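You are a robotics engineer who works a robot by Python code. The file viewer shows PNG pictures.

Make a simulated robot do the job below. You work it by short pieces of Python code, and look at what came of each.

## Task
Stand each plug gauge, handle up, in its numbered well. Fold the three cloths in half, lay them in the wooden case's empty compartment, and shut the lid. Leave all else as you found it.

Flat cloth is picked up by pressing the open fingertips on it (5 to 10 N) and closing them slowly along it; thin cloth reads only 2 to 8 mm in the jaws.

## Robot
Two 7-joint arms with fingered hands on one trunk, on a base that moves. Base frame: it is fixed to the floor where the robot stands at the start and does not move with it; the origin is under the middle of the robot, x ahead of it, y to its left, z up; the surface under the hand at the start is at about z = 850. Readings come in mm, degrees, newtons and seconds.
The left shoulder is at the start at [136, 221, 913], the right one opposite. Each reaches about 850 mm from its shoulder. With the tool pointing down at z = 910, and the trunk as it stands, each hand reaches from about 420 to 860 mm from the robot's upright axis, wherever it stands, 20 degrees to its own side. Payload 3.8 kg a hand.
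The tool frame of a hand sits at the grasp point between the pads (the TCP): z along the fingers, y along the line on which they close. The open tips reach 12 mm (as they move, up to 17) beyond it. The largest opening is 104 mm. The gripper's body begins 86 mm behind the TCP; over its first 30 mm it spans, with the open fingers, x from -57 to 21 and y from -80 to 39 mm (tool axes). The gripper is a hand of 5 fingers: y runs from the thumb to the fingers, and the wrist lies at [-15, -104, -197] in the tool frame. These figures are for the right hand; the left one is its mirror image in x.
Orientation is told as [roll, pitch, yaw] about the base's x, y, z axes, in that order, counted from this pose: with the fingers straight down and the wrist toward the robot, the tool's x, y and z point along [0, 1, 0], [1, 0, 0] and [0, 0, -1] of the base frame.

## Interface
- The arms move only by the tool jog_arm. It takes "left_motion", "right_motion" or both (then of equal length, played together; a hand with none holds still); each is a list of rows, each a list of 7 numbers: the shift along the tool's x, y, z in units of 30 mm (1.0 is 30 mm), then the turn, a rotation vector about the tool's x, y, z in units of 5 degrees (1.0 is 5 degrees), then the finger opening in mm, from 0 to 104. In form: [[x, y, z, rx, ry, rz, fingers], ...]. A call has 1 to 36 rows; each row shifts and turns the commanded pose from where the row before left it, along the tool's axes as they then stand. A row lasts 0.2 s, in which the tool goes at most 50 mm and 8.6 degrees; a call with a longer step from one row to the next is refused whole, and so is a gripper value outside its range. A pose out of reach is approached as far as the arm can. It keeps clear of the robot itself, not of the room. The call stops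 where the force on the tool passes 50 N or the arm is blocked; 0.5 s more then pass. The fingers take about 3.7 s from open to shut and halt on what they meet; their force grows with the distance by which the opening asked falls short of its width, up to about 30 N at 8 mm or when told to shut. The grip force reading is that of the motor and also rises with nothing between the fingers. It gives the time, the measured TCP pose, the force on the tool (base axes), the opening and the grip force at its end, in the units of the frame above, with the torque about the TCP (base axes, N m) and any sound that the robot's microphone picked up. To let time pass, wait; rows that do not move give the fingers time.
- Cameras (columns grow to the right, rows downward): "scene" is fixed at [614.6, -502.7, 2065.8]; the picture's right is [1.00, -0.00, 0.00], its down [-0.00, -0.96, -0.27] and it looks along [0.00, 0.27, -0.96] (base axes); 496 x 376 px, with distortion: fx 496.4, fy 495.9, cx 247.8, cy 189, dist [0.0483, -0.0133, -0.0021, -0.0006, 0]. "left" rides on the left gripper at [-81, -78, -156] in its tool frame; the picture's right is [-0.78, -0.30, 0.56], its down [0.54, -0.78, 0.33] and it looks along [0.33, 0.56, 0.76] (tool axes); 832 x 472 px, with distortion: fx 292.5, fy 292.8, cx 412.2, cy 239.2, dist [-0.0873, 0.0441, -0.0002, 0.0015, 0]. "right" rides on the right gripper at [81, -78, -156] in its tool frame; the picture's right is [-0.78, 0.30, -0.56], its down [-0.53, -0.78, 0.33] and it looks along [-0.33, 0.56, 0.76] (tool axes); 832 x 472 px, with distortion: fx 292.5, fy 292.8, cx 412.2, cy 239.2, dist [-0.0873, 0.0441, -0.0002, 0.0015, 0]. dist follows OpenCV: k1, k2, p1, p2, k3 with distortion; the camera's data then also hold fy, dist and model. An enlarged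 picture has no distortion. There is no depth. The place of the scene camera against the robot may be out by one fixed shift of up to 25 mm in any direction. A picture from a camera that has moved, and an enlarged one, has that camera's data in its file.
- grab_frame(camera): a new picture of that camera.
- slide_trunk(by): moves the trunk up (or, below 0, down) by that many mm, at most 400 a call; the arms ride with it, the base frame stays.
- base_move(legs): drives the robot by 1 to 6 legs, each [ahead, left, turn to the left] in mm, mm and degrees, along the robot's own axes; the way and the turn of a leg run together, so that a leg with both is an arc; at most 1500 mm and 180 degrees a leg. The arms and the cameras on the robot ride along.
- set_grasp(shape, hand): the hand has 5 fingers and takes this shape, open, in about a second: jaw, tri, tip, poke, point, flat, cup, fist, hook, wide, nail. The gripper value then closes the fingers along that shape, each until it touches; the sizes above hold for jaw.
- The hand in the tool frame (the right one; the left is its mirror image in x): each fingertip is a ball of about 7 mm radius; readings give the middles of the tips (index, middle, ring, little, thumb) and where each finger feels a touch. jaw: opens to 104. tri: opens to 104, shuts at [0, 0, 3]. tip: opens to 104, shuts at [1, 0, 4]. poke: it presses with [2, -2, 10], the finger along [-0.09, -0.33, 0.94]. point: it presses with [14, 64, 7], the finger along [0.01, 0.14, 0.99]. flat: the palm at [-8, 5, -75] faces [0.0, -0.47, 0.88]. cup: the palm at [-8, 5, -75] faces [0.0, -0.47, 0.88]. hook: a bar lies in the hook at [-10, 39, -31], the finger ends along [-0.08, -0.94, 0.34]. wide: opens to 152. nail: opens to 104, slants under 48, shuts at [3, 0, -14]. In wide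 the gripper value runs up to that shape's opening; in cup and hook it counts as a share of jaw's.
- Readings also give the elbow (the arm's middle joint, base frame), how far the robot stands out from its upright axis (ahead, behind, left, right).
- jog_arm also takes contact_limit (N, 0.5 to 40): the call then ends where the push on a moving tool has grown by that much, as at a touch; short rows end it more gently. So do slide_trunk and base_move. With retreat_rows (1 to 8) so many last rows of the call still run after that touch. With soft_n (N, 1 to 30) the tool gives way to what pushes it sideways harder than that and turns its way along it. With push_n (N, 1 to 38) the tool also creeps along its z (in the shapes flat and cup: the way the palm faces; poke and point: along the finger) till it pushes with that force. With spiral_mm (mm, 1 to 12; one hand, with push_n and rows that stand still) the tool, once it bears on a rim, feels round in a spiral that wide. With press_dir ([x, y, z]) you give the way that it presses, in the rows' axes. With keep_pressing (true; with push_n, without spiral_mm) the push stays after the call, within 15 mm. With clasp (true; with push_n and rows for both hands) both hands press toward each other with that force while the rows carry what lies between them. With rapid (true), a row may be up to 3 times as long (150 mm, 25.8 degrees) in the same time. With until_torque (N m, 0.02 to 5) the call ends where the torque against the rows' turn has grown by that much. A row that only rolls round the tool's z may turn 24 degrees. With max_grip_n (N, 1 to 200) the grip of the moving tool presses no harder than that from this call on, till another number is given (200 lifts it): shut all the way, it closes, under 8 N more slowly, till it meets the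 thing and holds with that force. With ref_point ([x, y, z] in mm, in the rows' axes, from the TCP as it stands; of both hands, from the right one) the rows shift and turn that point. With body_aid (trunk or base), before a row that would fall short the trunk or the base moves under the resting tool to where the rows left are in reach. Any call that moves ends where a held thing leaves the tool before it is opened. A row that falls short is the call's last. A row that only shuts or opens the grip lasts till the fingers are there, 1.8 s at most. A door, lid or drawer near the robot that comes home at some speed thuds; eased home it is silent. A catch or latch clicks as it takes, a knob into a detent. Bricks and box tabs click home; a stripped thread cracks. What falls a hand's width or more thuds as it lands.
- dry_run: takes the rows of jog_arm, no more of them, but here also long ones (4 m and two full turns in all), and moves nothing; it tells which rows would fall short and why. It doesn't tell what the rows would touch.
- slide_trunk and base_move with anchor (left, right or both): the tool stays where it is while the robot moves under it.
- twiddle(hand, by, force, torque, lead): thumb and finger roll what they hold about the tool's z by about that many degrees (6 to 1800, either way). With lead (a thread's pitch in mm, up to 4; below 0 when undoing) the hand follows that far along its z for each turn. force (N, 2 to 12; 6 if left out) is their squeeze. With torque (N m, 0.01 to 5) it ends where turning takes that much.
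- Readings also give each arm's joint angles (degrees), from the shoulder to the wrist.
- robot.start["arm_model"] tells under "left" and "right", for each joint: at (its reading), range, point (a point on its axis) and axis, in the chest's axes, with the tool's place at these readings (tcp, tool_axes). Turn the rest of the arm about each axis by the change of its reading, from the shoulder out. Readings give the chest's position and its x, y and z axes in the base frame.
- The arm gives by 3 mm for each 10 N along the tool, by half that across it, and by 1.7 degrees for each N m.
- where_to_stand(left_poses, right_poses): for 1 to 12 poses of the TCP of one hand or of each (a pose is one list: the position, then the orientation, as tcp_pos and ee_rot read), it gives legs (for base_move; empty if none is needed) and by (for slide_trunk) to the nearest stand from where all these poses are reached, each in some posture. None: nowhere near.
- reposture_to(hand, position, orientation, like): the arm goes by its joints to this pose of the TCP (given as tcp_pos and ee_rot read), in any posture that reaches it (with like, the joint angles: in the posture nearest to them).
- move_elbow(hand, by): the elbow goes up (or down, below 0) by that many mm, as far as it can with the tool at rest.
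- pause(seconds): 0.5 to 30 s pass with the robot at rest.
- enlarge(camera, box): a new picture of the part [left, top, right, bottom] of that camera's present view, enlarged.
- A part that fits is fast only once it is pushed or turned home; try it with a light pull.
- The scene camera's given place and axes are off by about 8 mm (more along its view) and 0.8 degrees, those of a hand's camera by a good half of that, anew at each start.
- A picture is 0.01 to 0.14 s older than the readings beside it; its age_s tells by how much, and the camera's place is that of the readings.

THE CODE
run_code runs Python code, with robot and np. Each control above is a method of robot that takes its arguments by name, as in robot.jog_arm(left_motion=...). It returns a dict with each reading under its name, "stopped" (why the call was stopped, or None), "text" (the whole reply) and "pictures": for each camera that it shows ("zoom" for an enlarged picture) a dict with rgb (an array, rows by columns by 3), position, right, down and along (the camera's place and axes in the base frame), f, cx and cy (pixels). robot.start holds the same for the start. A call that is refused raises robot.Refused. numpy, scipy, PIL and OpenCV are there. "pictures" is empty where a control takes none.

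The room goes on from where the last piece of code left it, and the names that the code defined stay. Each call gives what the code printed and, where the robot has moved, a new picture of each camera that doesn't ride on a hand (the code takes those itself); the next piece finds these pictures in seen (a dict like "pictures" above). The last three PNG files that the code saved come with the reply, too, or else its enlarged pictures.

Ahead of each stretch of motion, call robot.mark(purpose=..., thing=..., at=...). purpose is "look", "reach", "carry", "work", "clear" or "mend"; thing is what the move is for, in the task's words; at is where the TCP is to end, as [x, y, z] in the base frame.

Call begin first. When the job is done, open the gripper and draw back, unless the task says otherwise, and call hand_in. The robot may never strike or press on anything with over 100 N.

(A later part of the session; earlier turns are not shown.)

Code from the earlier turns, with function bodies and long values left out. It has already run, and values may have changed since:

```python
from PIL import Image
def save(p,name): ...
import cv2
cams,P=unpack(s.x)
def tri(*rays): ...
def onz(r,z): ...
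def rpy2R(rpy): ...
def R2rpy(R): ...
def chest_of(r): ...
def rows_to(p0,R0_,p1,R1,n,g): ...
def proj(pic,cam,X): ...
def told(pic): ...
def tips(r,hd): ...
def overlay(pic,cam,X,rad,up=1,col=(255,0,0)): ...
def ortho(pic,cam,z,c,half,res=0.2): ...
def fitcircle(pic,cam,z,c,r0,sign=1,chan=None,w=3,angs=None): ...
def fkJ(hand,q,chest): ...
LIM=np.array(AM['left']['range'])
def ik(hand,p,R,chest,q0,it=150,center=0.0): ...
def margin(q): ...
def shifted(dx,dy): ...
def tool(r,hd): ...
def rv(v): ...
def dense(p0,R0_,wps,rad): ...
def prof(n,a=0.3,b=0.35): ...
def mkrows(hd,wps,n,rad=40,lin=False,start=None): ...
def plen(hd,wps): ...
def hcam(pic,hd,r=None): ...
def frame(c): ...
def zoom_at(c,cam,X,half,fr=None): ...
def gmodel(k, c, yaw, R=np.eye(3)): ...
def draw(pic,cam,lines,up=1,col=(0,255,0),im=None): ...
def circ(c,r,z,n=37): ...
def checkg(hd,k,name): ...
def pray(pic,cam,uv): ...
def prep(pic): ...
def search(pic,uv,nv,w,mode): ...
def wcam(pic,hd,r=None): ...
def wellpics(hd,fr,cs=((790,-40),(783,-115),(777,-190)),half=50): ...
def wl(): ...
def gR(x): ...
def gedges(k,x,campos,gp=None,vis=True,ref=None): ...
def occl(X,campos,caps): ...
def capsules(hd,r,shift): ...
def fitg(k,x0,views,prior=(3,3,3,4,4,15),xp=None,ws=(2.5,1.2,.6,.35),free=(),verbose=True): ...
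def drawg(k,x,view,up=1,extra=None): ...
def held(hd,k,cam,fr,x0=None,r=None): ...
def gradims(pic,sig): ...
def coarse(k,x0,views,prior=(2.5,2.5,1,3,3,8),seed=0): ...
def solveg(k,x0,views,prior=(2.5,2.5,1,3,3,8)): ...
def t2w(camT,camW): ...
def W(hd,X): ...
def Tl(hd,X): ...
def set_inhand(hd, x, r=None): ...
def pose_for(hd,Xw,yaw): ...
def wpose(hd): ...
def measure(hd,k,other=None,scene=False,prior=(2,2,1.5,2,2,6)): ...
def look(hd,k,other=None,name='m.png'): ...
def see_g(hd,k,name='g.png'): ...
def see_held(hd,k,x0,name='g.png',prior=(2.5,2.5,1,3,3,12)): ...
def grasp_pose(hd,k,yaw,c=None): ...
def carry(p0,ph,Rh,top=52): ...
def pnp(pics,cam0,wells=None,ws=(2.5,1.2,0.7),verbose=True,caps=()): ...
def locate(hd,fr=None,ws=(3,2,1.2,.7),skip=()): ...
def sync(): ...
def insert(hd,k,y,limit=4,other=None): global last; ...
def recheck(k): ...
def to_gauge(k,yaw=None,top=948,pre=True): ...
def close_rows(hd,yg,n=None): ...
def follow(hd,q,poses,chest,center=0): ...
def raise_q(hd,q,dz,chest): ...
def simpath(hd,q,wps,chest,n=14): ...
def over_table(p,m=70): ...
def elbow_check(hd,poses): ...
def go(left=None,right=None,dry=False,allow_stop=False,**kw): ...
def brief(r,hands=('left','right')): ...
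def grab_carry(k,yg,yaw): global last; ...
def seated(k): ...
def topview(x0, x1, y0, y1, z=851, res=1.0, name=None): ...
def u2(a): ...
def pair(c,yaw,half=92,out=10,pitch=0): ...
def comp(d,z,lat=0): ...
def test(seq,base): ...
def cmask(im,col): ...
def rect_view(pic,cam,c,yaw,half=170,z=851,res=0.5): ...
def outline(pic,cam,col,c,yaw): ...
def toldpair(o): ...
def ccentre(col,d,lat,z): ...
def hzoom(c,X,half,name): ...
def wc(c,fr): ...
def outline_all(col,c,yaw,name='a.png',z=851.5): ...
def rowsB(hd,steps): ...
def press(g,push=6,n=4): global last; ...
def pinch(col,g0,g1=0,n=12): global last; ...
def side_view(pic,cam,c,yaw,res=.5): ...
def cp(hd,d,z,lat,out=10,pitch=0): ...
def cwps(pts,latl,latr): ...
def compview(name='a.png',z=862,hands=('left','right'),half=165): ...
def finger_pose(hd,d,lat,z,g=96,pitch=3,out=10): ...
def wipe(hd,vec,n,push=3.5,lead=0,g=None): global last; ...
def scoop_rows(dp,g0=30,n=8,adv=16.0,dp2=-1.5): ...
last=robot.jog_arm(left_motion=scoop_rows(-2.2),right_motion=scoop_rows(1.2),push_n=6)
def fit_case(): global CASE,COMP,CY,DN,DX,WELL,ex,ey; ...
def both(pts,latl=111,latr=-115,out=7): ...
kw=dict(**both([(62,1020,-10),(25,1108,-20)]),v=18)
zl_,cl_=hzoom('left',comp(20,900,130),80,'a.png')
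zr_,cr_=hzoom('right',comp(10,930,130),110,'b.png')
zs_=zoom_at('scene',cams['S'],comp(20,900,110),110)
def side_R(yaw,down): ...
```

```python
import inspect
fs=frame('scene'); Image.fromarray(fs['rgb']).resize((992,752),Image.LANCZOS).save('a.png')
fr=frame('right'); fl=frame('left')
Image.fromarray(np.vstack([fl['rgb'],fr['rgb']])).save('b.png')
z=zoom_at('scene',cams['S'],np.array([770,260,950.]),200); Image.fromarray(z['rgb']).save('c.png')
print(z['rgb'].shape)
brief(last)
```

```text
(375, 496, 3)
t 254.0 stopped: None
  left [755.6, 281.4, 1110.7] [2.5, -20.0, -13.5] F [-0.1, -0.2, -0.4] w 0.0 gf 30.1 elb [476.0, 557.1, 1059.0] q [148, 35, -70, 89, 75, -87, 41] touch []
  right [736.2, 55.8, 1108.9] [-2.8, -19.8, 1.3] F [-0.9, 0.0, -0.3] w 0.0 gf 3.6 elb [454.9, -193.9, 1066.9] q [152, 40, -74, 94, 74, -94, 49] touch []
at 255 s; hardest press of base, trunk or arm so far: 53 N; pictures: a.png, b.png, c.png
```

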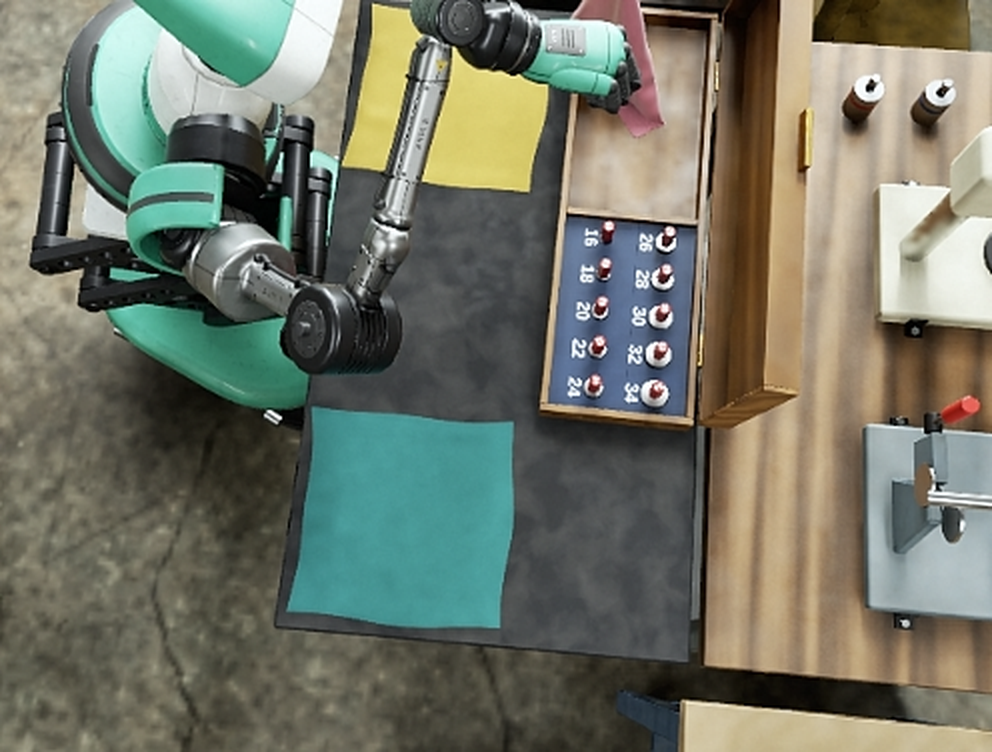

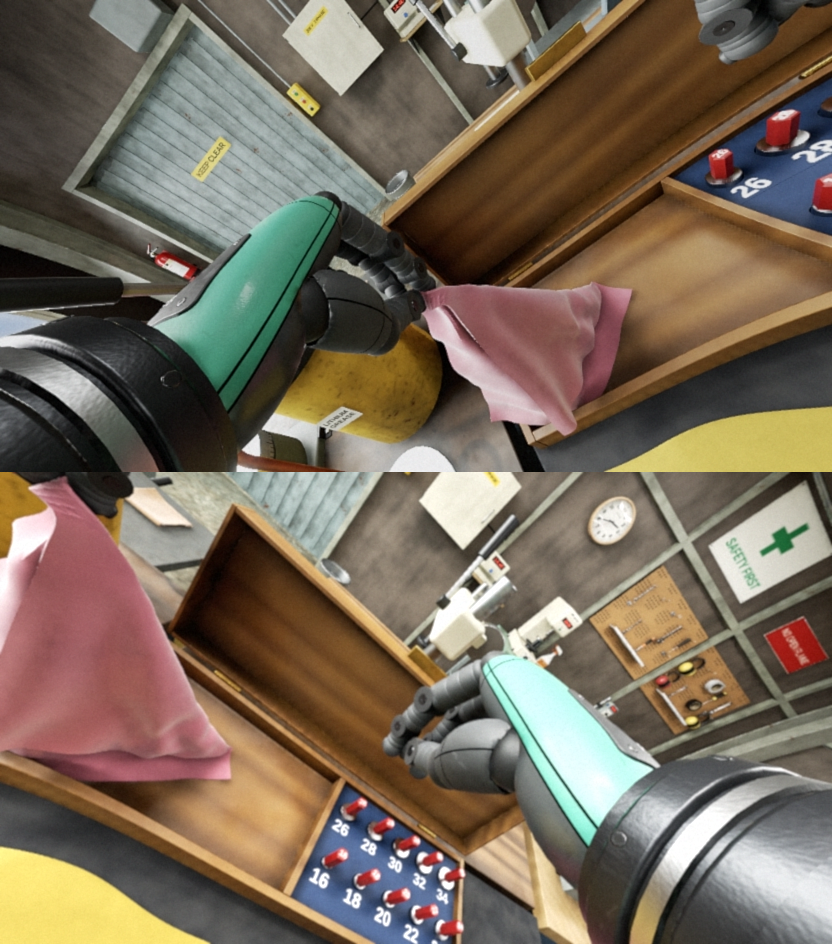

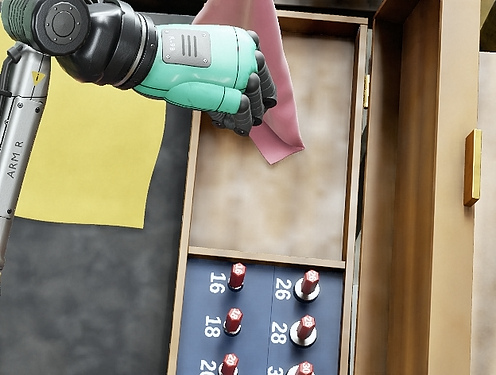

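```python
z1,c1=hzoom('left',W('left',np.array(last['left_tcp_pos'])),45,None)
z2,c2=hzoom('left',[740,300,930],110,None)
Image.fromarray(np.vstack([z1['rgb'],z2['rgb']])).save('a.png')
sync()
for A,rp in [((700,80,1175),(0,-30,-10)),((700,80,1175),(0,-30,-30)),((700,80,1175),(0,-30,10)),((720,90,1175),(0,-30,0))]:
    print(A,rp); go(left=[(np.array(A,float),rpy2R(rp))],n=14,dry=True)
for P,yd in [((690,60,955),(30,30)),((690,60,955),(40,30)),((690,60,955),(40,45)),((715,80,955),(35,35))]:
    print(P,yd); go(right=[(np.array(P,float)-90*side_R(*yd)[:,2],side_R(*yd)),(np.array(P,float),side_R(*yd))],n=24,dry=True)
```

```text
(700, 80, 1175) (0, -30, -10)
n 14 ['every row is in reach']
  sim left elbow min over table 1120 margin 11 err 0.1 end elbow [ 471.  407. 1125.] [159.   4. -72.  72.  67. -88.  59.]
(700, 80, 1175) (0, -30, -30)
n 14 ['every row is in reach']
  sim left elbow min over table 9999 margin 17 err 0.2 end elbow [ 491.  448. 1099.] [153.  12. -66.  78.  74. -76.  44.]
(700, 80, 1175) (0, -30, 10)
n 14 ['left hand would fall short: row 10, 11, 12, 13, 14 (row 10: the arm would meet the other arm; short by 7.0 mm and 1.0 degrees; the last pose is in reach with the trunk moved by 100.0 mm; with body_aid the robot looks for a place from which the rows are in reach)']
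  sim left elbow min over table 1125 margin 5 err 0.1 end elbow [ 446.  344. 1136.] [ 165.   -8.  -78.   58.   63. -101.   67.]
(720, 90, 1175) (0, -30, 0)
n 14 ['left hand would fall short: row 12, 13, 14 (row 12: the arm would meet the other arm; short by 6.0 mm and 0.0 degrees; the last pose is in reach with the trunk moved by 100.0 mm; with body_aid the robot looks for a place from which the rows are in reach)']
  sim left elbow min over table 1120 margin 9 err 0.1 end elbow [ 464.  382. 1129.] [161.  -0. -76.  65.  64. -93.  62.]
(690, 60, 955) (30, 30)
n 24 ['right hand would fall short: row 16, 17 (row 16: joint 4 at its end (1 is at the shoulder); short by 5.0 mm and 2.0 degrees; another posture of the arm reaches the last pose; with body_aid the robot looks for a place from which the rows are in reach)']
  sim right elbow min over table 980 margin 0 err 14.4 end elbow [ 434. -259.  980.] [ 135.   57.  -80.  140.   49. -100.  156.]
(690, 60, 955) (40, 30)
n 24 ['right hand would fall short: row 16, 17 (row 16: joint 4 at its end (1 is at the shoulder); short by 4.0 mm and 2.0 degrees; another posture of the arm reaches the last pose; with body_aid the robot looks for a place from which the rows are in reach)']
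  sim right elbow min over table 961 margin 0 err 16.3 end elbow [ 402. -283.  963.] [132.  66. -76. 142.  51. -86. 147.]
(690, 60, 955) (40, 45)
n 24 ['every row is in reach']
  sim right elbow min over table 988 margin 11 err 0.2 end elbow [ 428. -261.  988.] [137.  58. -77. 133.  64. -95. 135.]
(715, 80, 955) (35, 35)
n 24 ['every row is in reach']
  sim right elbow min over table 983 margin 6 err 0.1 end elbow [ 449. -246.  983.] [134.  54. -79. 133.  52. -95. 148.]
at 255 s; hardest press of base, trunk or arm so far: 53 N; pictures: scene, a.png
```

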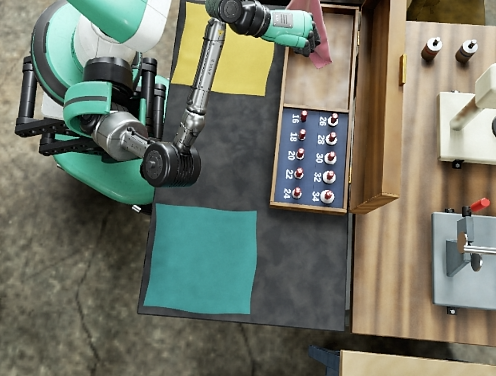

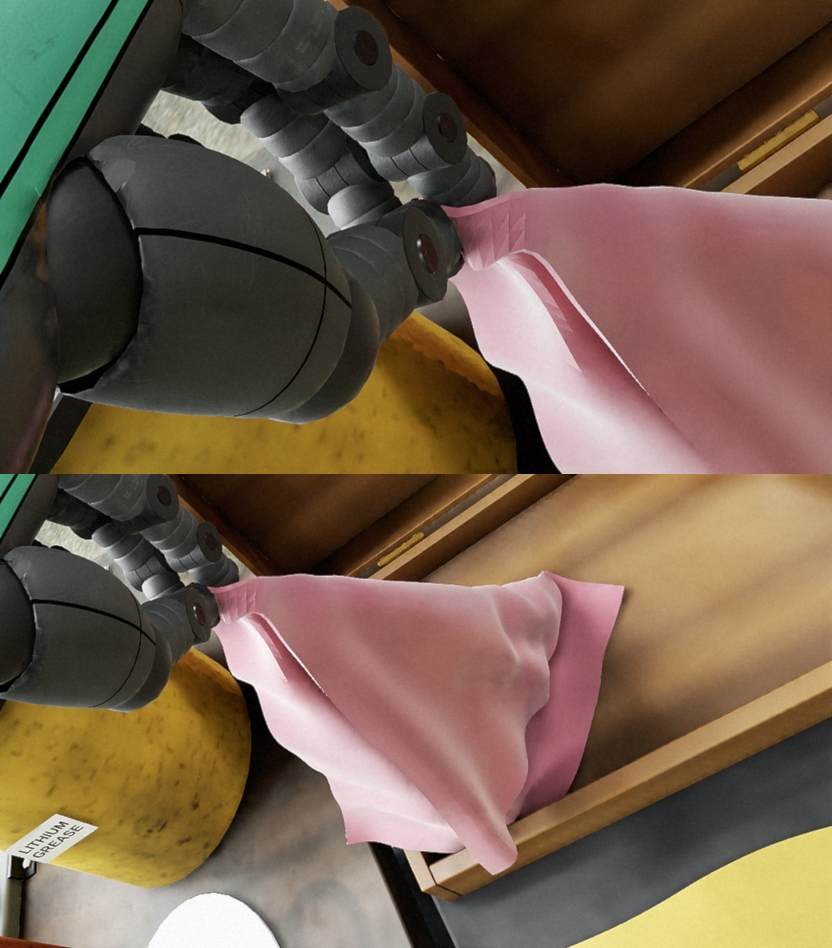

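```python
sync()
A=np.array([730,115,1182.]); RA=rpy2R([0,-30,-15])
Rs=side_R(35,40); Pp=np.array([645,-25,1030.])
L=[(A,RA)]; Rr=[(Pp,Rs)]
ok=go(left=L,right=Rr,n=18,dry=True,pre={'right':55})
print(ok)
```

```text
n 18 ['every row is in reach']
  sim left elbow min over table 9999 margin 14 err 0.2 end elbow [ 481.  439. 1112.] [156.  11. -71.  73.  69. -83.  51.]
  sim right elbow min over table 981 margin 10 err 0.2 end elbow [ 356. -300.  981.] [145.  73. -67. 134.  75. -98. 127.]
True
at 255 s; hardest press of base, trunk or arm so far: 53 N; pictures: scene
```

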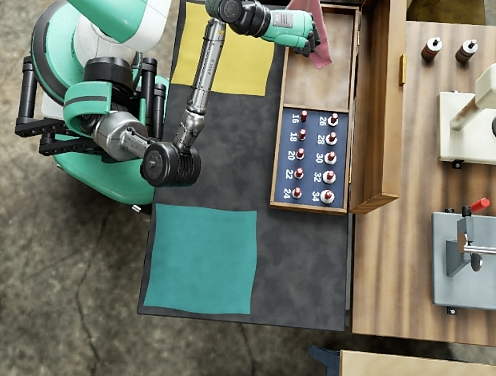

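```python
robot.mark(purpose='mend',thing='pink cloth',at=[645,-25,1030])
r=go(left=[(A,RA)],right=[(Pp,Rs,55)],n=18,post=2,max_grip_n=12,allow_stop=True)
print(tips(last,'left'),tips(last,'right'))
fr=frame('right'); fl=frame('left')
Image.fromarray(np.vstack([fl['rgb'],fr['rgb']])).save('b.png')
z=zoom_at('scene',cams['S'],np.array([740,110,980.]),200); Image.fromarray(z['rgb']).resize((992,750),Image.LANCZOS).save('c.png')
```

```text
t 259.0 stopped: None
  left [729.8, 115.3, 1182.7] [0.0, -29.8, -15.1] F [-0.2, -0.3, -0.1] w 0.0 gf 12.3 elb [480.1, 438.9, 1113.0] q [157, 11, -71, 73, 69, -83, 50] touch []
  right [645.4, -25.1, 1030.3] [50.2, 0.2, -54.8] F [-0.6, -0.1, -0.7] w 55.9 gf 0.1 elb [355.0, -300.1, 981.1] q [145, 73, -68, 134, 76, -98, 127] touch []
   left told-target [-0.2  0.3  0.7]
   right told-target [ 0.4 -0.1  0.3]
[[ 734.4  104.5 1182. ]
 [ 736.9  124.  1182.3]
 [ 701.6  149.  1238.8]
 [ 701.2  161.3 1242.3]
 [ 730.3  116.7 1180.8]] [[ 671.9  -48.3 1033.8]
 [ 663.9  -54.6 1021.7]
 [ 593.7  -53.1 1047. ]
 [ 582.3  -59.5 1042. ]
 [ 625.7    5.2 1027.7]]
at 261 s; hardest press of base, trunk or arm so far: 53 N; pictures: scene, b.png, c.png
```

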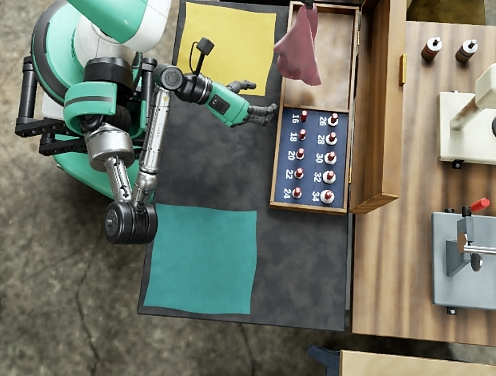

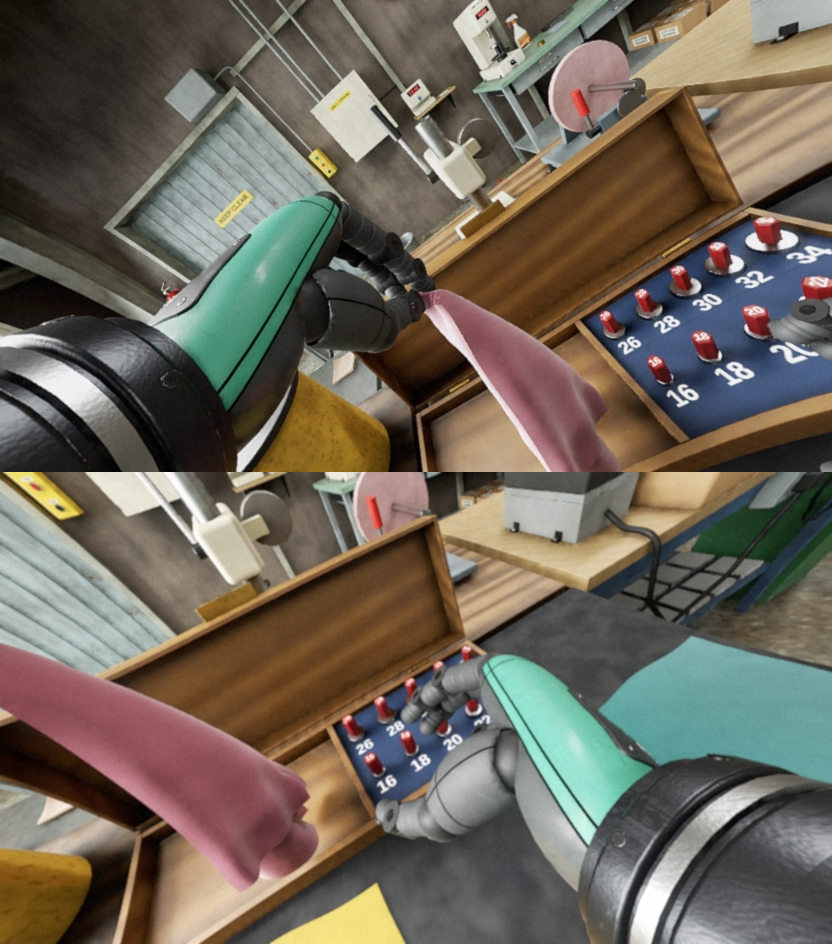

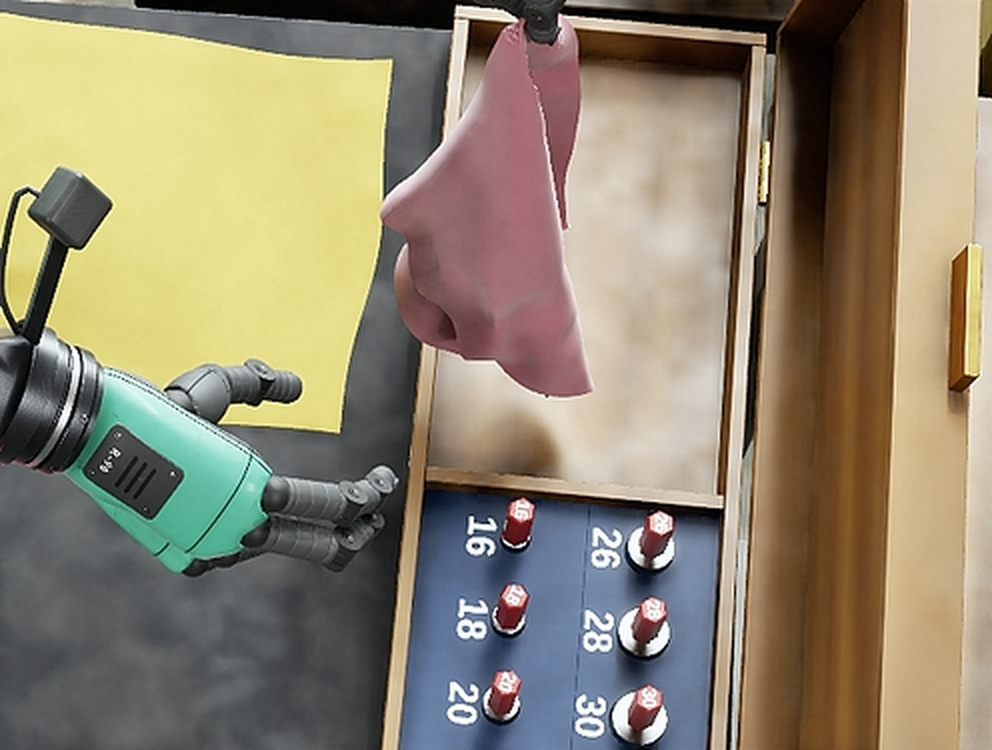

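```python
zs=zoom_at('scene',cams['S'],np.array([740,90,980.]),130)
zl,cl=hzoom('left',[740,80,960],110,None); zr,cr=hzoom('right',[740,80,960],110,None)
Image.fromarray(zs['rgb']).resize((992,750),Image.LANCZOS).save('a.png')
Image.fromarray(zl['rgb']).save('b.png');Image.fromarray(zr['rgb']).save('c.png')
```

```text
at 261 s; hardest press of base, trunk or arm so far: 53 N; pictures: a.png, b.png, c.png
```

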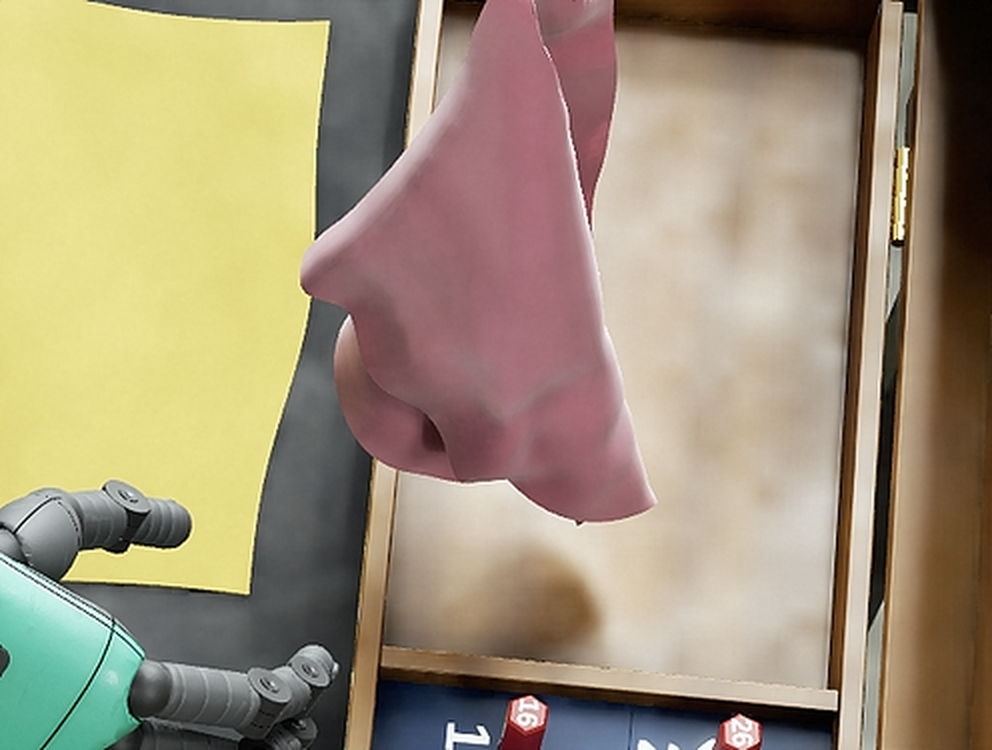

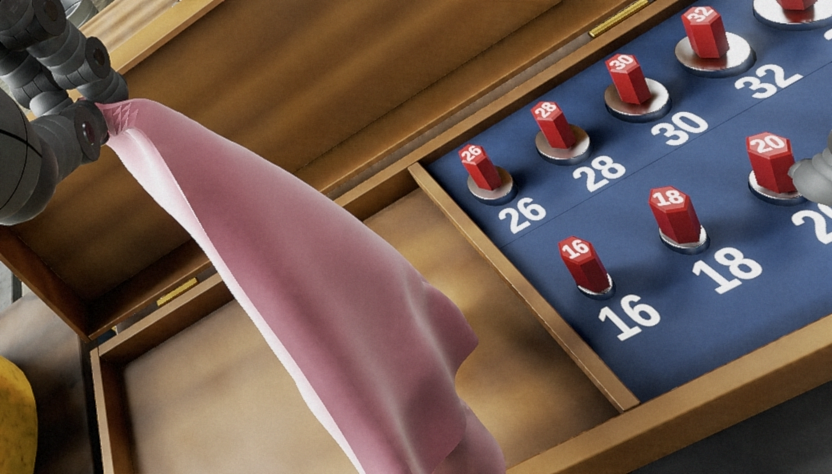

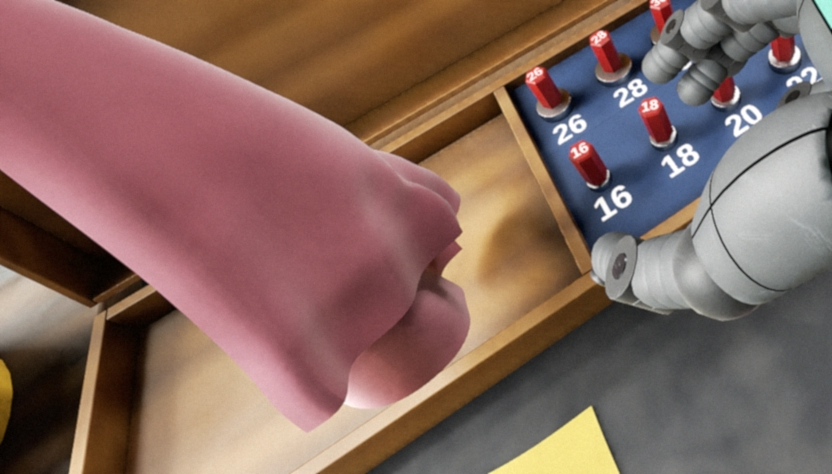

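```python
last=robot.pause(seconds=1.5)
zs=zoom_at('scene',cams['S'],np.array([740,90,1000.]),150)
zl,cl=hzoom('left',[740,80,960],130,None); zr,cr=hzoom('right',[740,80,960],130,None)
Image.fromarray(zs['rgb']).resize((992,750),Image.LANCZOS).save('a.png')
Image.fromarray(zl['rgb']).save('b.png');Image.fromarray(zr['rgb']).save('c.png')
```

```text
at 264 s; hardest press of base, trunk or arm so far: 53 N; pictures: scene, a.png, b.png, c.png
```

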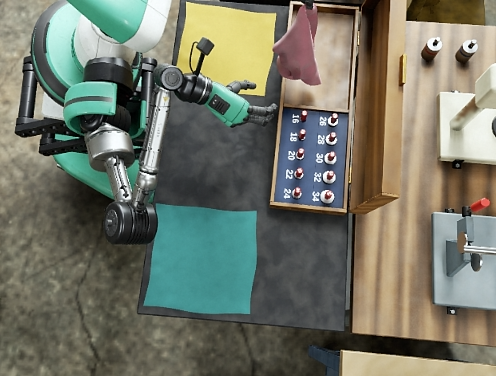

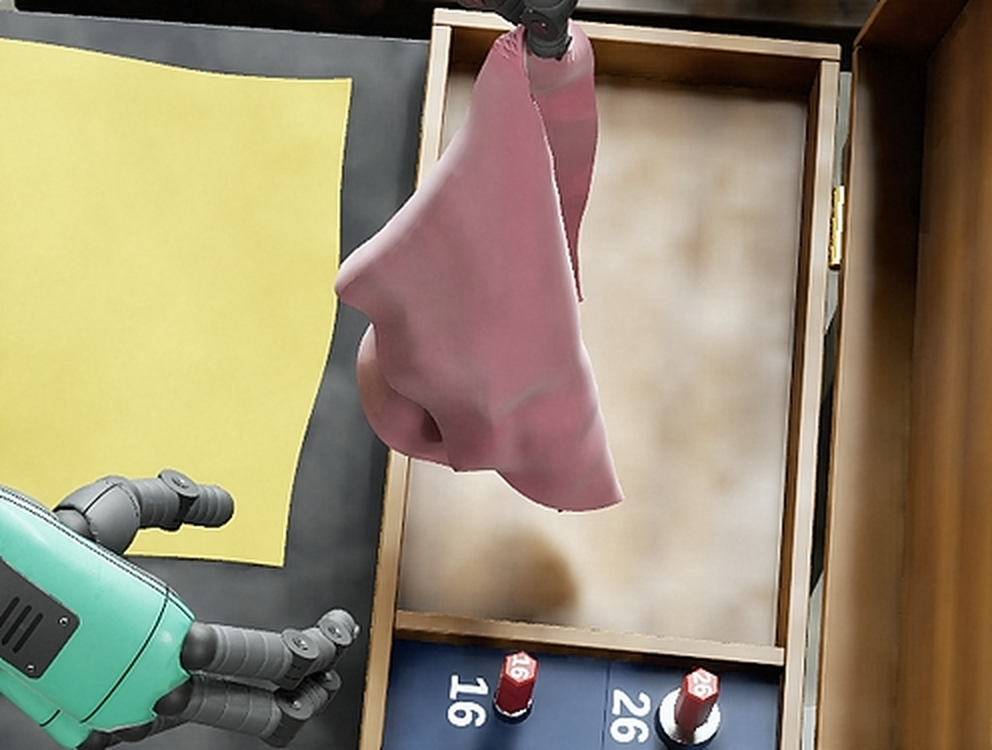

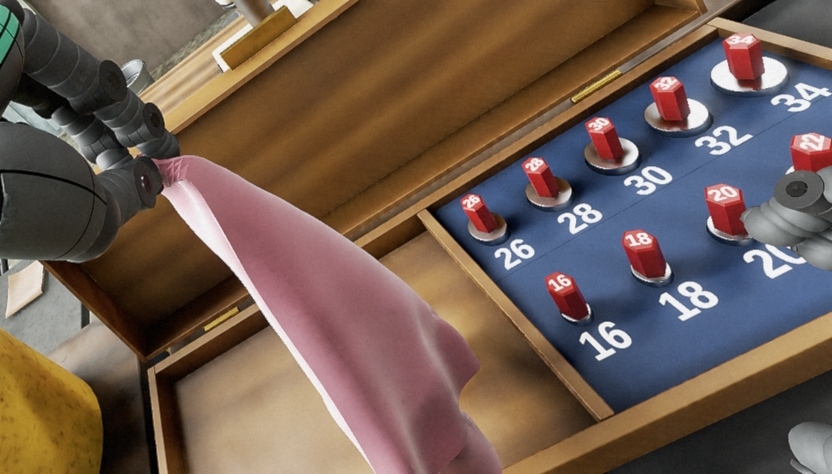

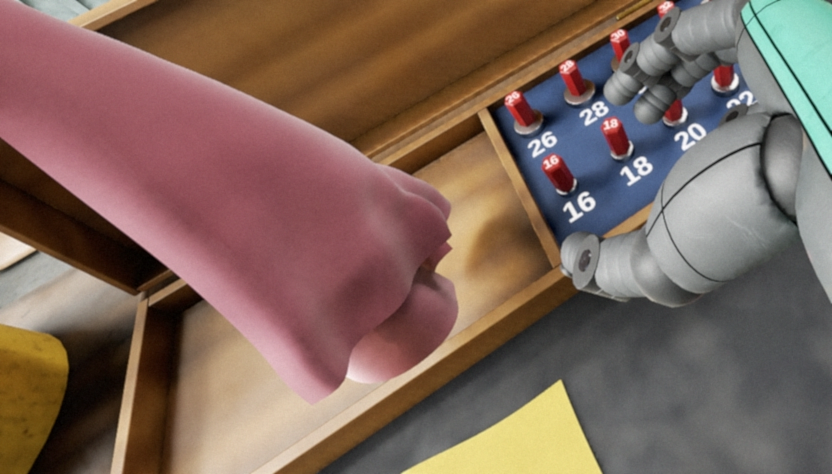

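```python
apex=W('left',np.array(last['left_tcp_pos'])); print(apex)
def epi(pts,zs_=None):
    ims=[zl['rgb'].copy(),zr['rgb'].copy()]
    cols=[(0,255,0),(0,255,255),(255,255,0),(0,0,255),(255,255,255),(255,128,0)]
    for (uv,name),col in zip(pts,cols):
        ry=pray(zs,cams['S'],(uv[0]/2-.25,uv[1]/2-.25))
        for z in range(860,1061,20):
            X=onz(ry,z)
            if z%40==20: print(name,X.round(),round(np.linalg.norm(X-apex)),end=' | ')
            for im,pic,cam in zip(ims,(zl,zr),(cl,cr)):
                u,v=proj(pic,cam,X)[0][0]; cv2.circle(im,(int(u),int(v)),2,col,-1)
                if z%40==20: cv2.putText(im,str(z),(int(u)+3,int(v)),0,.35,col)
        print()
    Image.fromarray(np.vstack(ims)).save('b.png')
epi([((622,499),'C'),((560,511),'tip'),((337,285),'bulge'),((455,470),'b2'),((582,300),'back')])
```

```text
[ 733.9  118.3 1179.9]
C [810.  97. 860.] 330 | C [804.  76. 900.] 292 | C [797.  56. 940.] 256 | C [791.  36. 980.] 224 | C [ 784.   15. 1020.] 197 | C [ 778.   -5. 1060.] 177 | 
tip [782.  91. 860.] 325 | tip [777.  71. 900.] 287 | tip [771.  51. 940.] 252 | tip [766.  31. 980.] 221 | tip [ 760.   10. 1020.] 195 | tip [ 755.  -10. 1060.] 177 | 
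bulge [685. 203. 860.] 335 | bulge [683. 179. 900.] 291 | bulge [681. 156. 940.] 249 | bulge [678. 132. 980.] 208 | bulge [ 676.  108. 1020.] 170 | bulge [ 674.   84. 1060.] 138 | 
b2 [736. 111. 860.] 320 | b2 [732.  90. 900.] 281 | b2 [728.  69. 940.] 245 | b2 [724.  49. 980.] 212 | b2 [ 720.   28. 1020.] 184 | b2 [ 716.    7. 1060.] 164 | 
back [796. 195. 860.] 335 | back [790. 172. 900.] 290 | back [784. 148. 940.] 247 | back [778. 125. 980.] 205 | back [ 772.  101. 1020.] 165 | back [ 766.   78. 1060.] 131 |
at 264 s; hardest press of base, trunk or arm so far: 53 N; pictures: b.png
```

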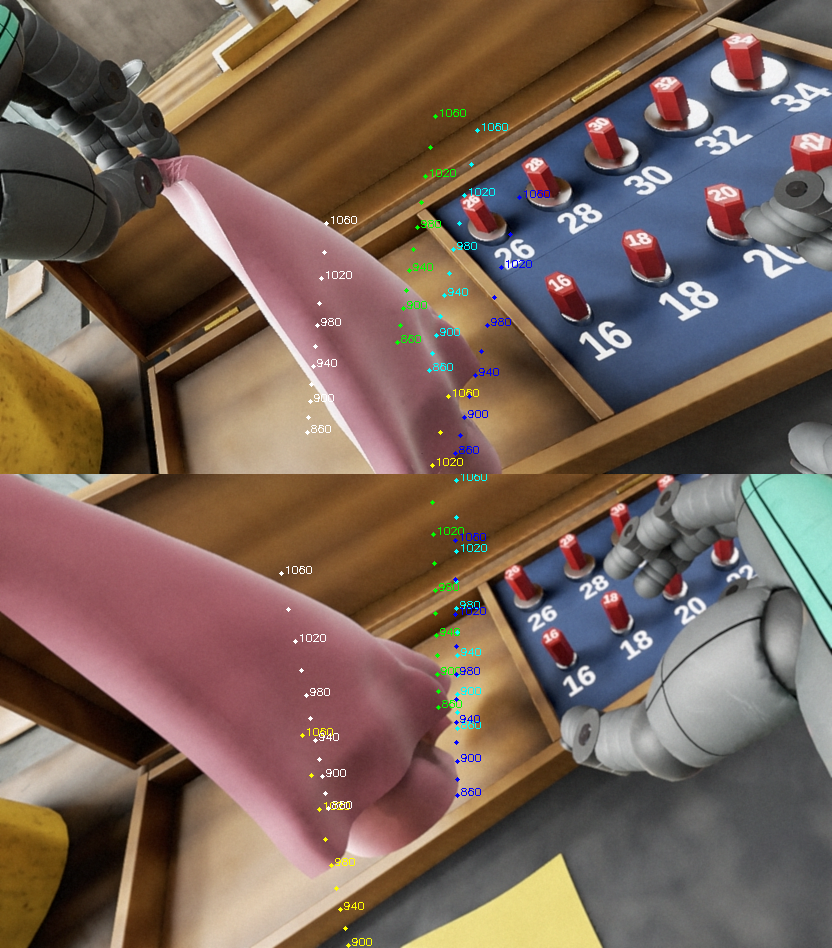

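```python
sync()
for A,rp in [((735,135,1227),(0,-35,10)),((735,150,1227),(0,-35,20)),((735,135,1227),(0,-35,0))]:
    print(A,rp); go(left=[(np.array(A,float),rpy2R(rp))],n=8,dry=True)
```

```text
(735, 135, 1227) (0, -35, 10)
n 8 ['every row is in reach']
  sim left elbow min over table 1118 margin 3 err 0.1 end elbow [ 445.  372. 1144.] [167.  -2. -79.  55.  61. -95.  59.]
(735, 150, 1227) (0, -35, 20)
n 8 ['every row is in reach']
  sim left elbow min over table 1120 margin 2 err 0.1 end elbow [ 436.  348. 1145.] [ 168.   -7.  -83.   48.   59. -100.   61.]
(735, 135, 1227) (0, -35, 0)
n 8 ['every row is in reach']
  sim left elbow min over table 1119 margin 6 err 0.1 end elbow [ 456.  407. 1139.] [164.   4. -76.  63.  63. -89.  56.]
at 264 s; hardest press of base, trunk or arm so far: 53 N; pictures: scene
```

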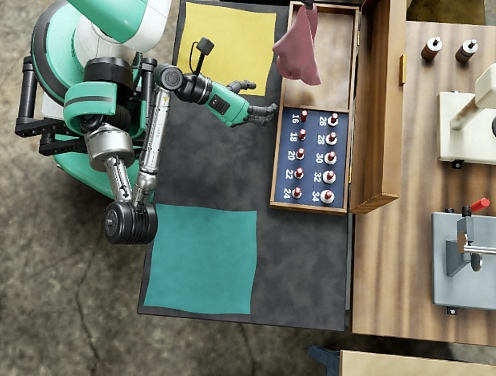

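```python
robot.mark(purpose='mend',thing='pink cloth',at=[735,135,1227])
r=go(left=[(np.array([735,135,1227.]),rpy2R([0,-35,8]))],n=7,post=6,allow_stop=True)
def three(X,half):
    global zs,zl,zr,cl,cr
    zs=zoom_at('scene',cams['S'],np.array(X,float),half*1.15)
    zl,cl=hzoom('left',X,half,None); zr,cr=hzoom('right',X,half,None)
    Image.fromarray(zs['rgb']).resize((992,750),Image.LANCZOS).save('a.png')
    Image.fromarray(np.vstack([zl['rgb'],zr['rgb']])).save('b.png')
three([735,120,1010],150)
```

```text
t 266.5 stopped: None
  left [735.1, 134.5, 1227.5] [-0.1, -35.2, 8.2] F [-0.2, -0.4, -0.6] w 0.0 gf 12.4 elb [452.2, 377.0, 1139.2] q [164, -2, -75, 57, 58, -95, 58] touch []
   left told-target [ 0.1 -0.5  0.5]
at 267 s; hardest press of base, trunk or arm so far: 53 N; pictures: scene, a.png, b.png
```

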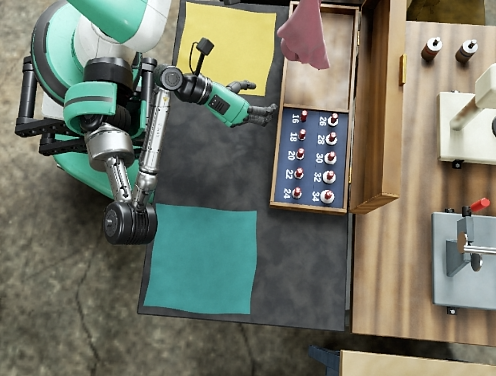

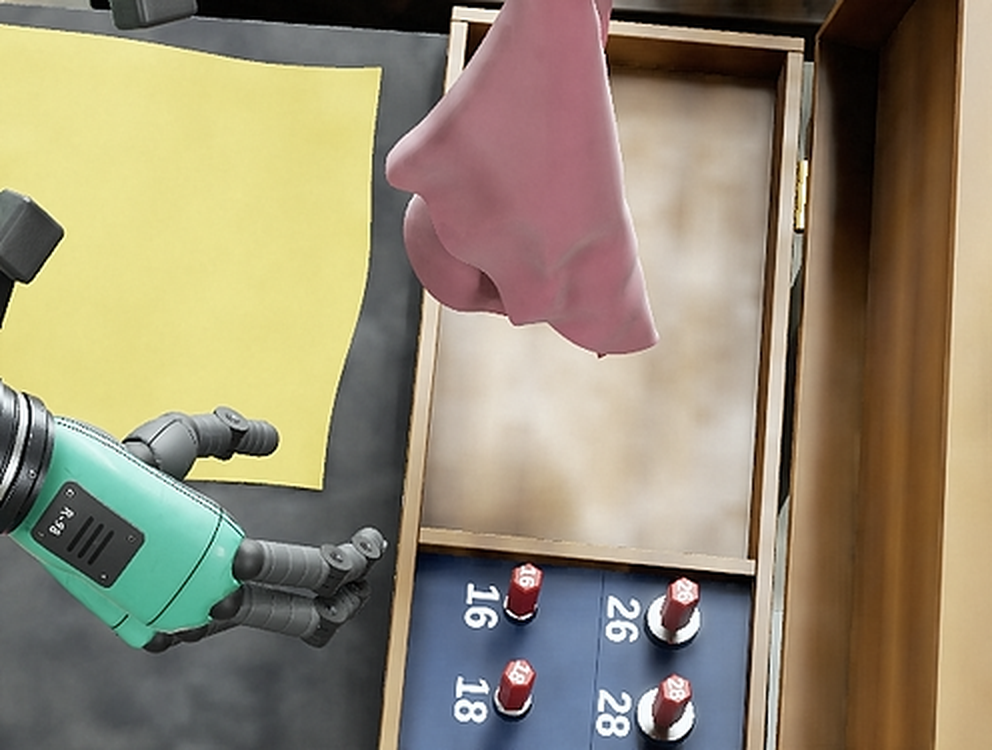

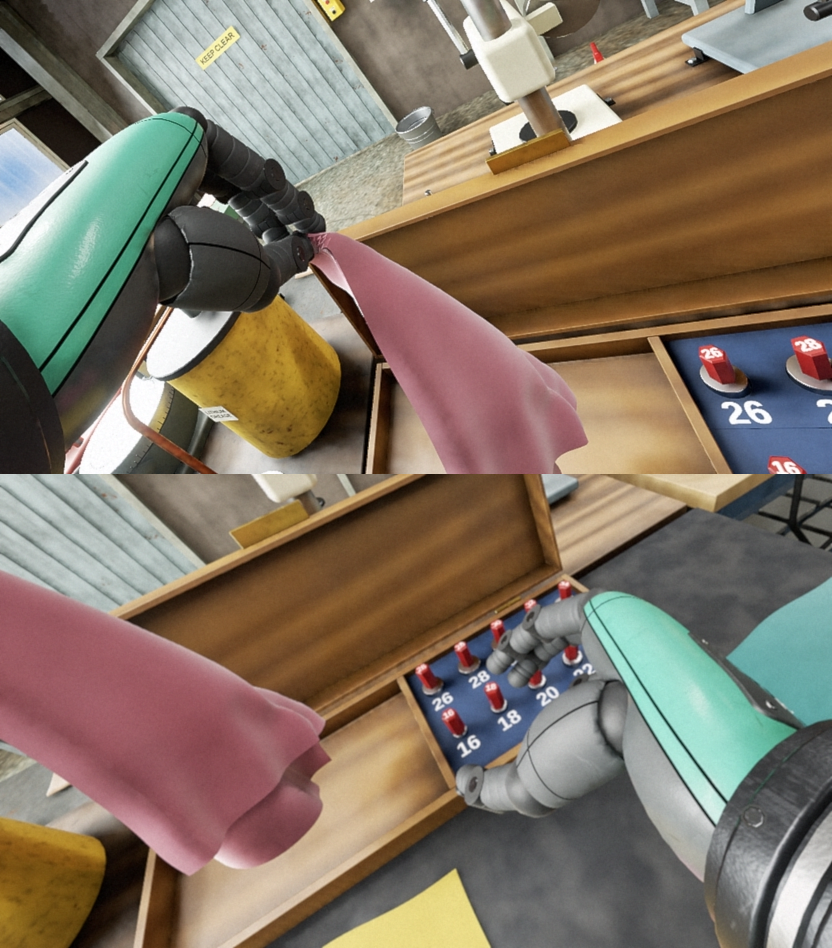

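```python
apex=W('left',np.array(last['left_tcp_pos'])); print(apex)
three([745,110,970],75)
```

```text
[ 739.3  137.5 1224.8]
at 267 s; hardest press of base, trunk or arm so far: 53 N; pictures: a.png, b.png
```

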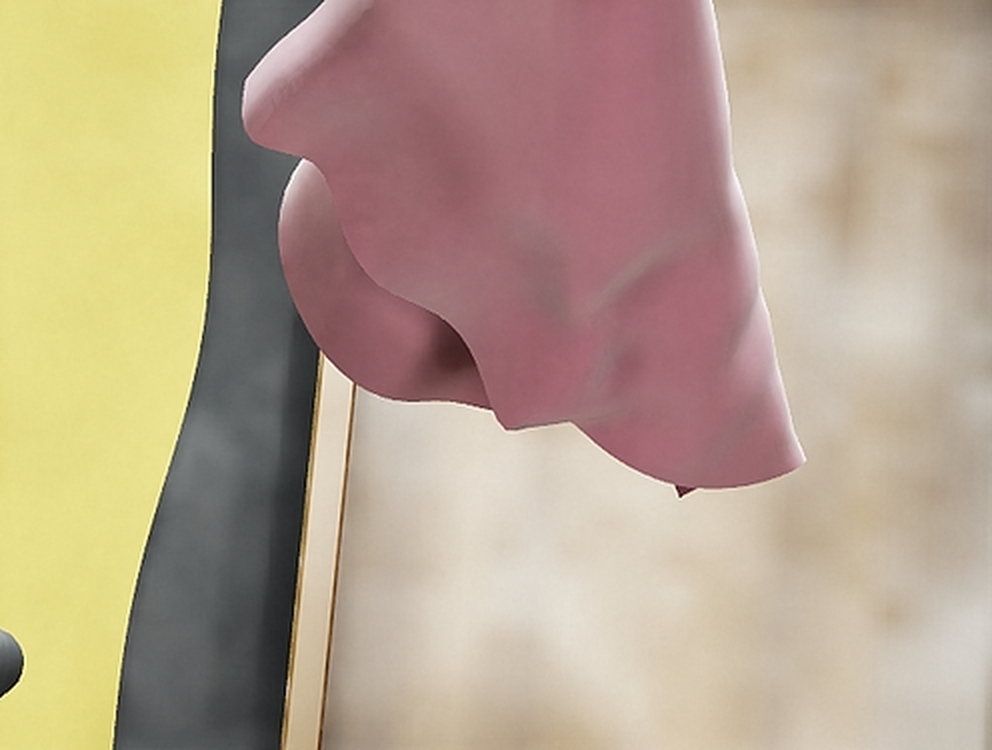

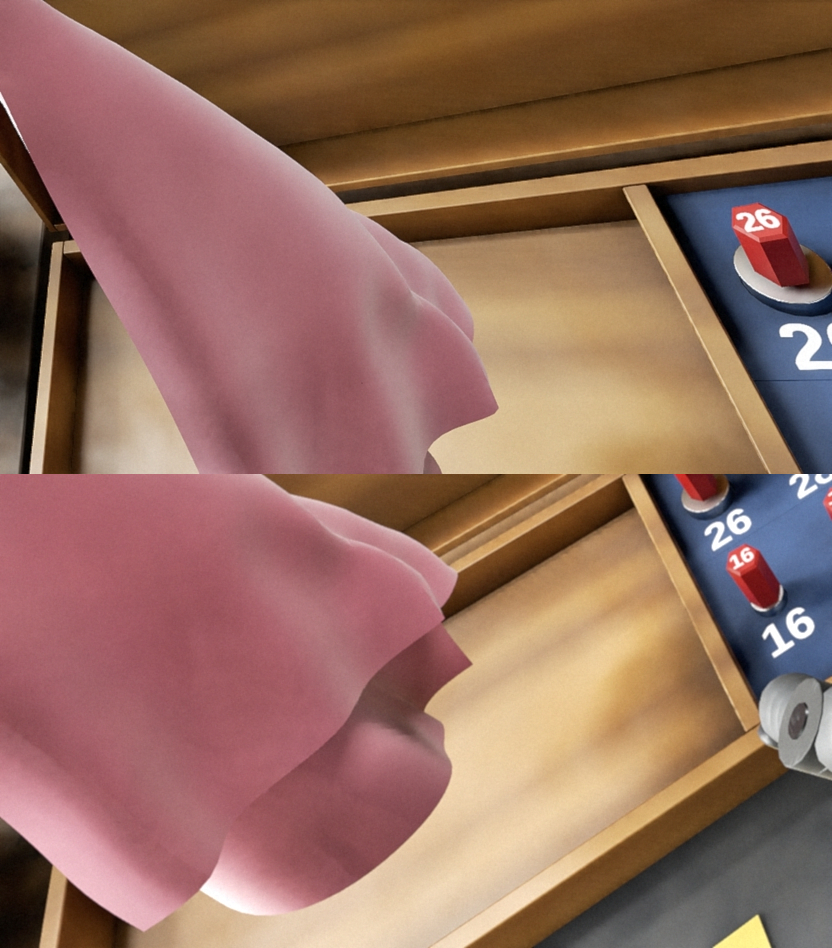

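```python
def S2(u,v): return pray(zs,cams['S'],(u/2-.25,v/2-.25))
def Rr_(u,v): return pray(zr,cr,(u,v))
def Ll_(u,v): return pray(zl,cl,(u,v))
for nm,rs in dict(bulge=[S2(250,132),Rr_(146,457)],b2=[S2(510,431),Rr_(443,143),Ll_(498,409)],tip=[S2(681,498),Rr_(473,189)],C=[S2(806,461),Rr_(458,98)],lobe=[S2(370,392),Rr_(400,385)]).items():
    X,e=tri(*rs); print(nm,X.round(1),e,'dist',round(np.linalg.norm(X-apex)))
```

```text
bulge [ 684.   142.5 1029.2] [6.1, 6.1] dist 203
b2 [743.3  80.7 998. ] [1.6, 1.9, 2.3] dist 234
tip [794.8 107.2 918.7] [1.4, 1.4] dist 313
C [818.3  94.5 948.1] [4.3, 4.3] dist 291
lobe [719.3 133.3 939.9] [9.8, 9.8] dist 286
at 267 s; hardest press of base, trunk or arm so far: 53 N; pictures: none, as the robot has not moved
```

```python
ch=chest_of(last); q0=np.array(last['right_joint angles'])
for P in [(700,140,1040),(700,80,1040),(730,40,1040),(760,100,1040)]:
  for dn in (20,35,50,65):
    row=[]
    for yw in (-25,-10,5,20):
        R=side_R(yw,dn); poses=mkrows('right',[(np.array(P,float),R)],10)[1]
        o=follow('right',q0,poses,ch); q,e,pts=ik('right',np.array(P,float),R,ch,o[-1][0],it=80,center=0.5)
        row.append('y%d e%.0f m%.0f ez%.0f'%(yw,e,margin(q),pts[3][2]))
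    print(P,dn,row)
print(LIM)
```

```text
(700, 140, 1040) 20 ['y-25 e144 m0 ez1141', 'y-10 e86 m0 ez1144', 'y5 e55 m0 ez1097', 'y20 e2 m0 ez1047']
(700, 140, 1040) 35 ['y-25 e103 m0 ez1141', 'y-10 e47 m0 ez1148', 'y5 e6 m0 ez1129', 'y20 e0 m0 ez1072']
(700, 140, 1040) 50 ['y-25 e62 m0 ez1140', 'y-10 e28 m0 ez1148', 'y5 e0 m0 ez1140', 'y20 e0 m1 ez1103']
(700, 140, 1040) 65 ['y-25 e66 m0 ez1133', 'y-10 e40 m0 ez1145', 'y5 e7 m0 ez1148', 'y20 e0 m0 ez1125']
(700, 80, 1040) 20 ['y-25 e140 m0 ez1145', 'y-10 e84 m0 ez1131', 'y5 e37 m0 ez1084', 'y20 e2 m0 ez1003']
(700, 80, 1040) 35 ['y-25 e103 m0 ez1145', 'y-10 e42 m0 ez1142', 'y5 e1 m0 ez1113', 'y20 e0 m1 ez1047']
(700, 80, 1040) 50 ['y-25 e67 m0 ez1145', 'y-10 e30 m0 ez1144', 'y5 e0 m0 ez1128', 'y20 e0 m1 ez1082']
(700, 80, 1040) 65 ['y-25 e68 m0 ez1143', 'y-10 e41 m0 ez1145', 'y5 e9 m0 ez1141', 'y20 e0 m0 ez1113']
(730, 40, 1040) 20 ['y-25 e93 m0 ez1143', 'y-10 e61 m0 ez1101', 'y5 e5 m0 ez1057', 'y20 e0 m4 ez959']
(730, 40, 1040) 35 ['y-25 e62 m0 ez1143', 'y-10 e10 m0 ez1132', 'y5 e1 m0 ez1080', 'y20 e0 m4 ez1018']
(730, 40, 1040) 50 ['y-25 e39 m0 ez1143', 'y-10 e8 m0 ez1139', 'y5 e1 m0 ez1103', 'y20 e0 m3 ez1058']
(730, 40, 1040) 65 ['y-25 e46 m0 ez1142', 'y-10 e21 m0 ez1142', 'y5 e1 m0 ez1128', 'y20 e0 m0 ez1090']
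(760, 100, 1040) 20 ['y-25 e74 m0 ez1133', 'y-10 e57 m0 ez1097', 'y5 e7 m0 ez1064', 'y20 e0 m1 ez953']
(760, 100, 1040) 35 ['y-25 e25 m0 ez1142', 'y-10 e6 m0 ez1128', 'y5 e1 m0 ez1085', 'y20 e0 m4 ez1031']
(760, 100, 1040) 50 ['y-25 e8 m0 ez1139', 'y-10 e1 m0 ez1135', 'y5 e0 m0 ez1105', 'y20 e0 m4 ez1073']
(760, 100, 1040) 65 ['y-25 e23 m0 ez1123', 'y-10 e3 m0 ez1139', 'y5 e1 m0 ez1124', 'y20 e0 m2 ez1100']
[[ -66.  170.]
 [ -23.  147.]
 [-147.  147.]
 [   2.  144.]
 [-164.  164.]
 [-115.  115.]
 [-172.  172.]]
at 267 s; hardest press of base, trunk or arm so far: 53 N; pictures: none, as the robot has not moved
```

```python
sync()
Rs=side_R(15,42); Pp=Tl('right',np.array([645,122,1052.])); Pt=Tl('right',np.array([704,133,1048.]))
go(right=[(Pp,Rs,50)],n=8,dry=True); go(right=[(Pp,Rs,50),(Pt,Rs)],n=12,dry=True)
```

```text
n 8 ['every row is in reach']
  sim right elbow min over table 982 margin 0 err 0.7 end elbow [ 432. -145. 1127.] [ 167.   29.  -90.  114.   85. -115.  163.]
n 12 ['every row is in reach']
  sim right elbow min over table 983 margin 0 err 0.8 end elbow [ 457. -128. 1115.] [ 162.   25.  -92.  105.   77. -111.  158.]
at 267 s; hardest press of base, trunk or arm so far: 53 N; pictures: scene
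```

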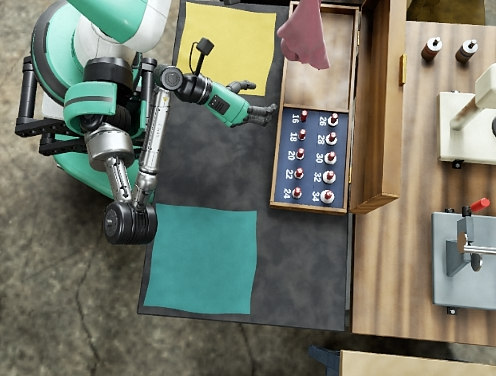

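```python
robot.mark(purpose='reach',thing='pink cloth',at=[float(v) for v in Pp])
r=go(right=[(Pp,Rs,50)],n=9,post=1,allow_stop=True)
three([695,135,1045],80)
Image.fromarray(frame('right')['rgb']).save('c.png')
```

```text
t 268.9 stopped: None
  right [648.3, 118.6, 1052.9] [47.8, -0.1, -75.1] F [-1.1, 0.1, -0.8] w 50.1 gf 0.0 elb [431.9, -144.0, 1128.2] q [168, 29, -90, 114, 85, -115, 163] touch []
   right told-target [0.7 0.2 0.2]
at 269 s; hardest press of base, trunk or arm so far: 53 N; pictures: scene, a.png, b.png, c.png
```

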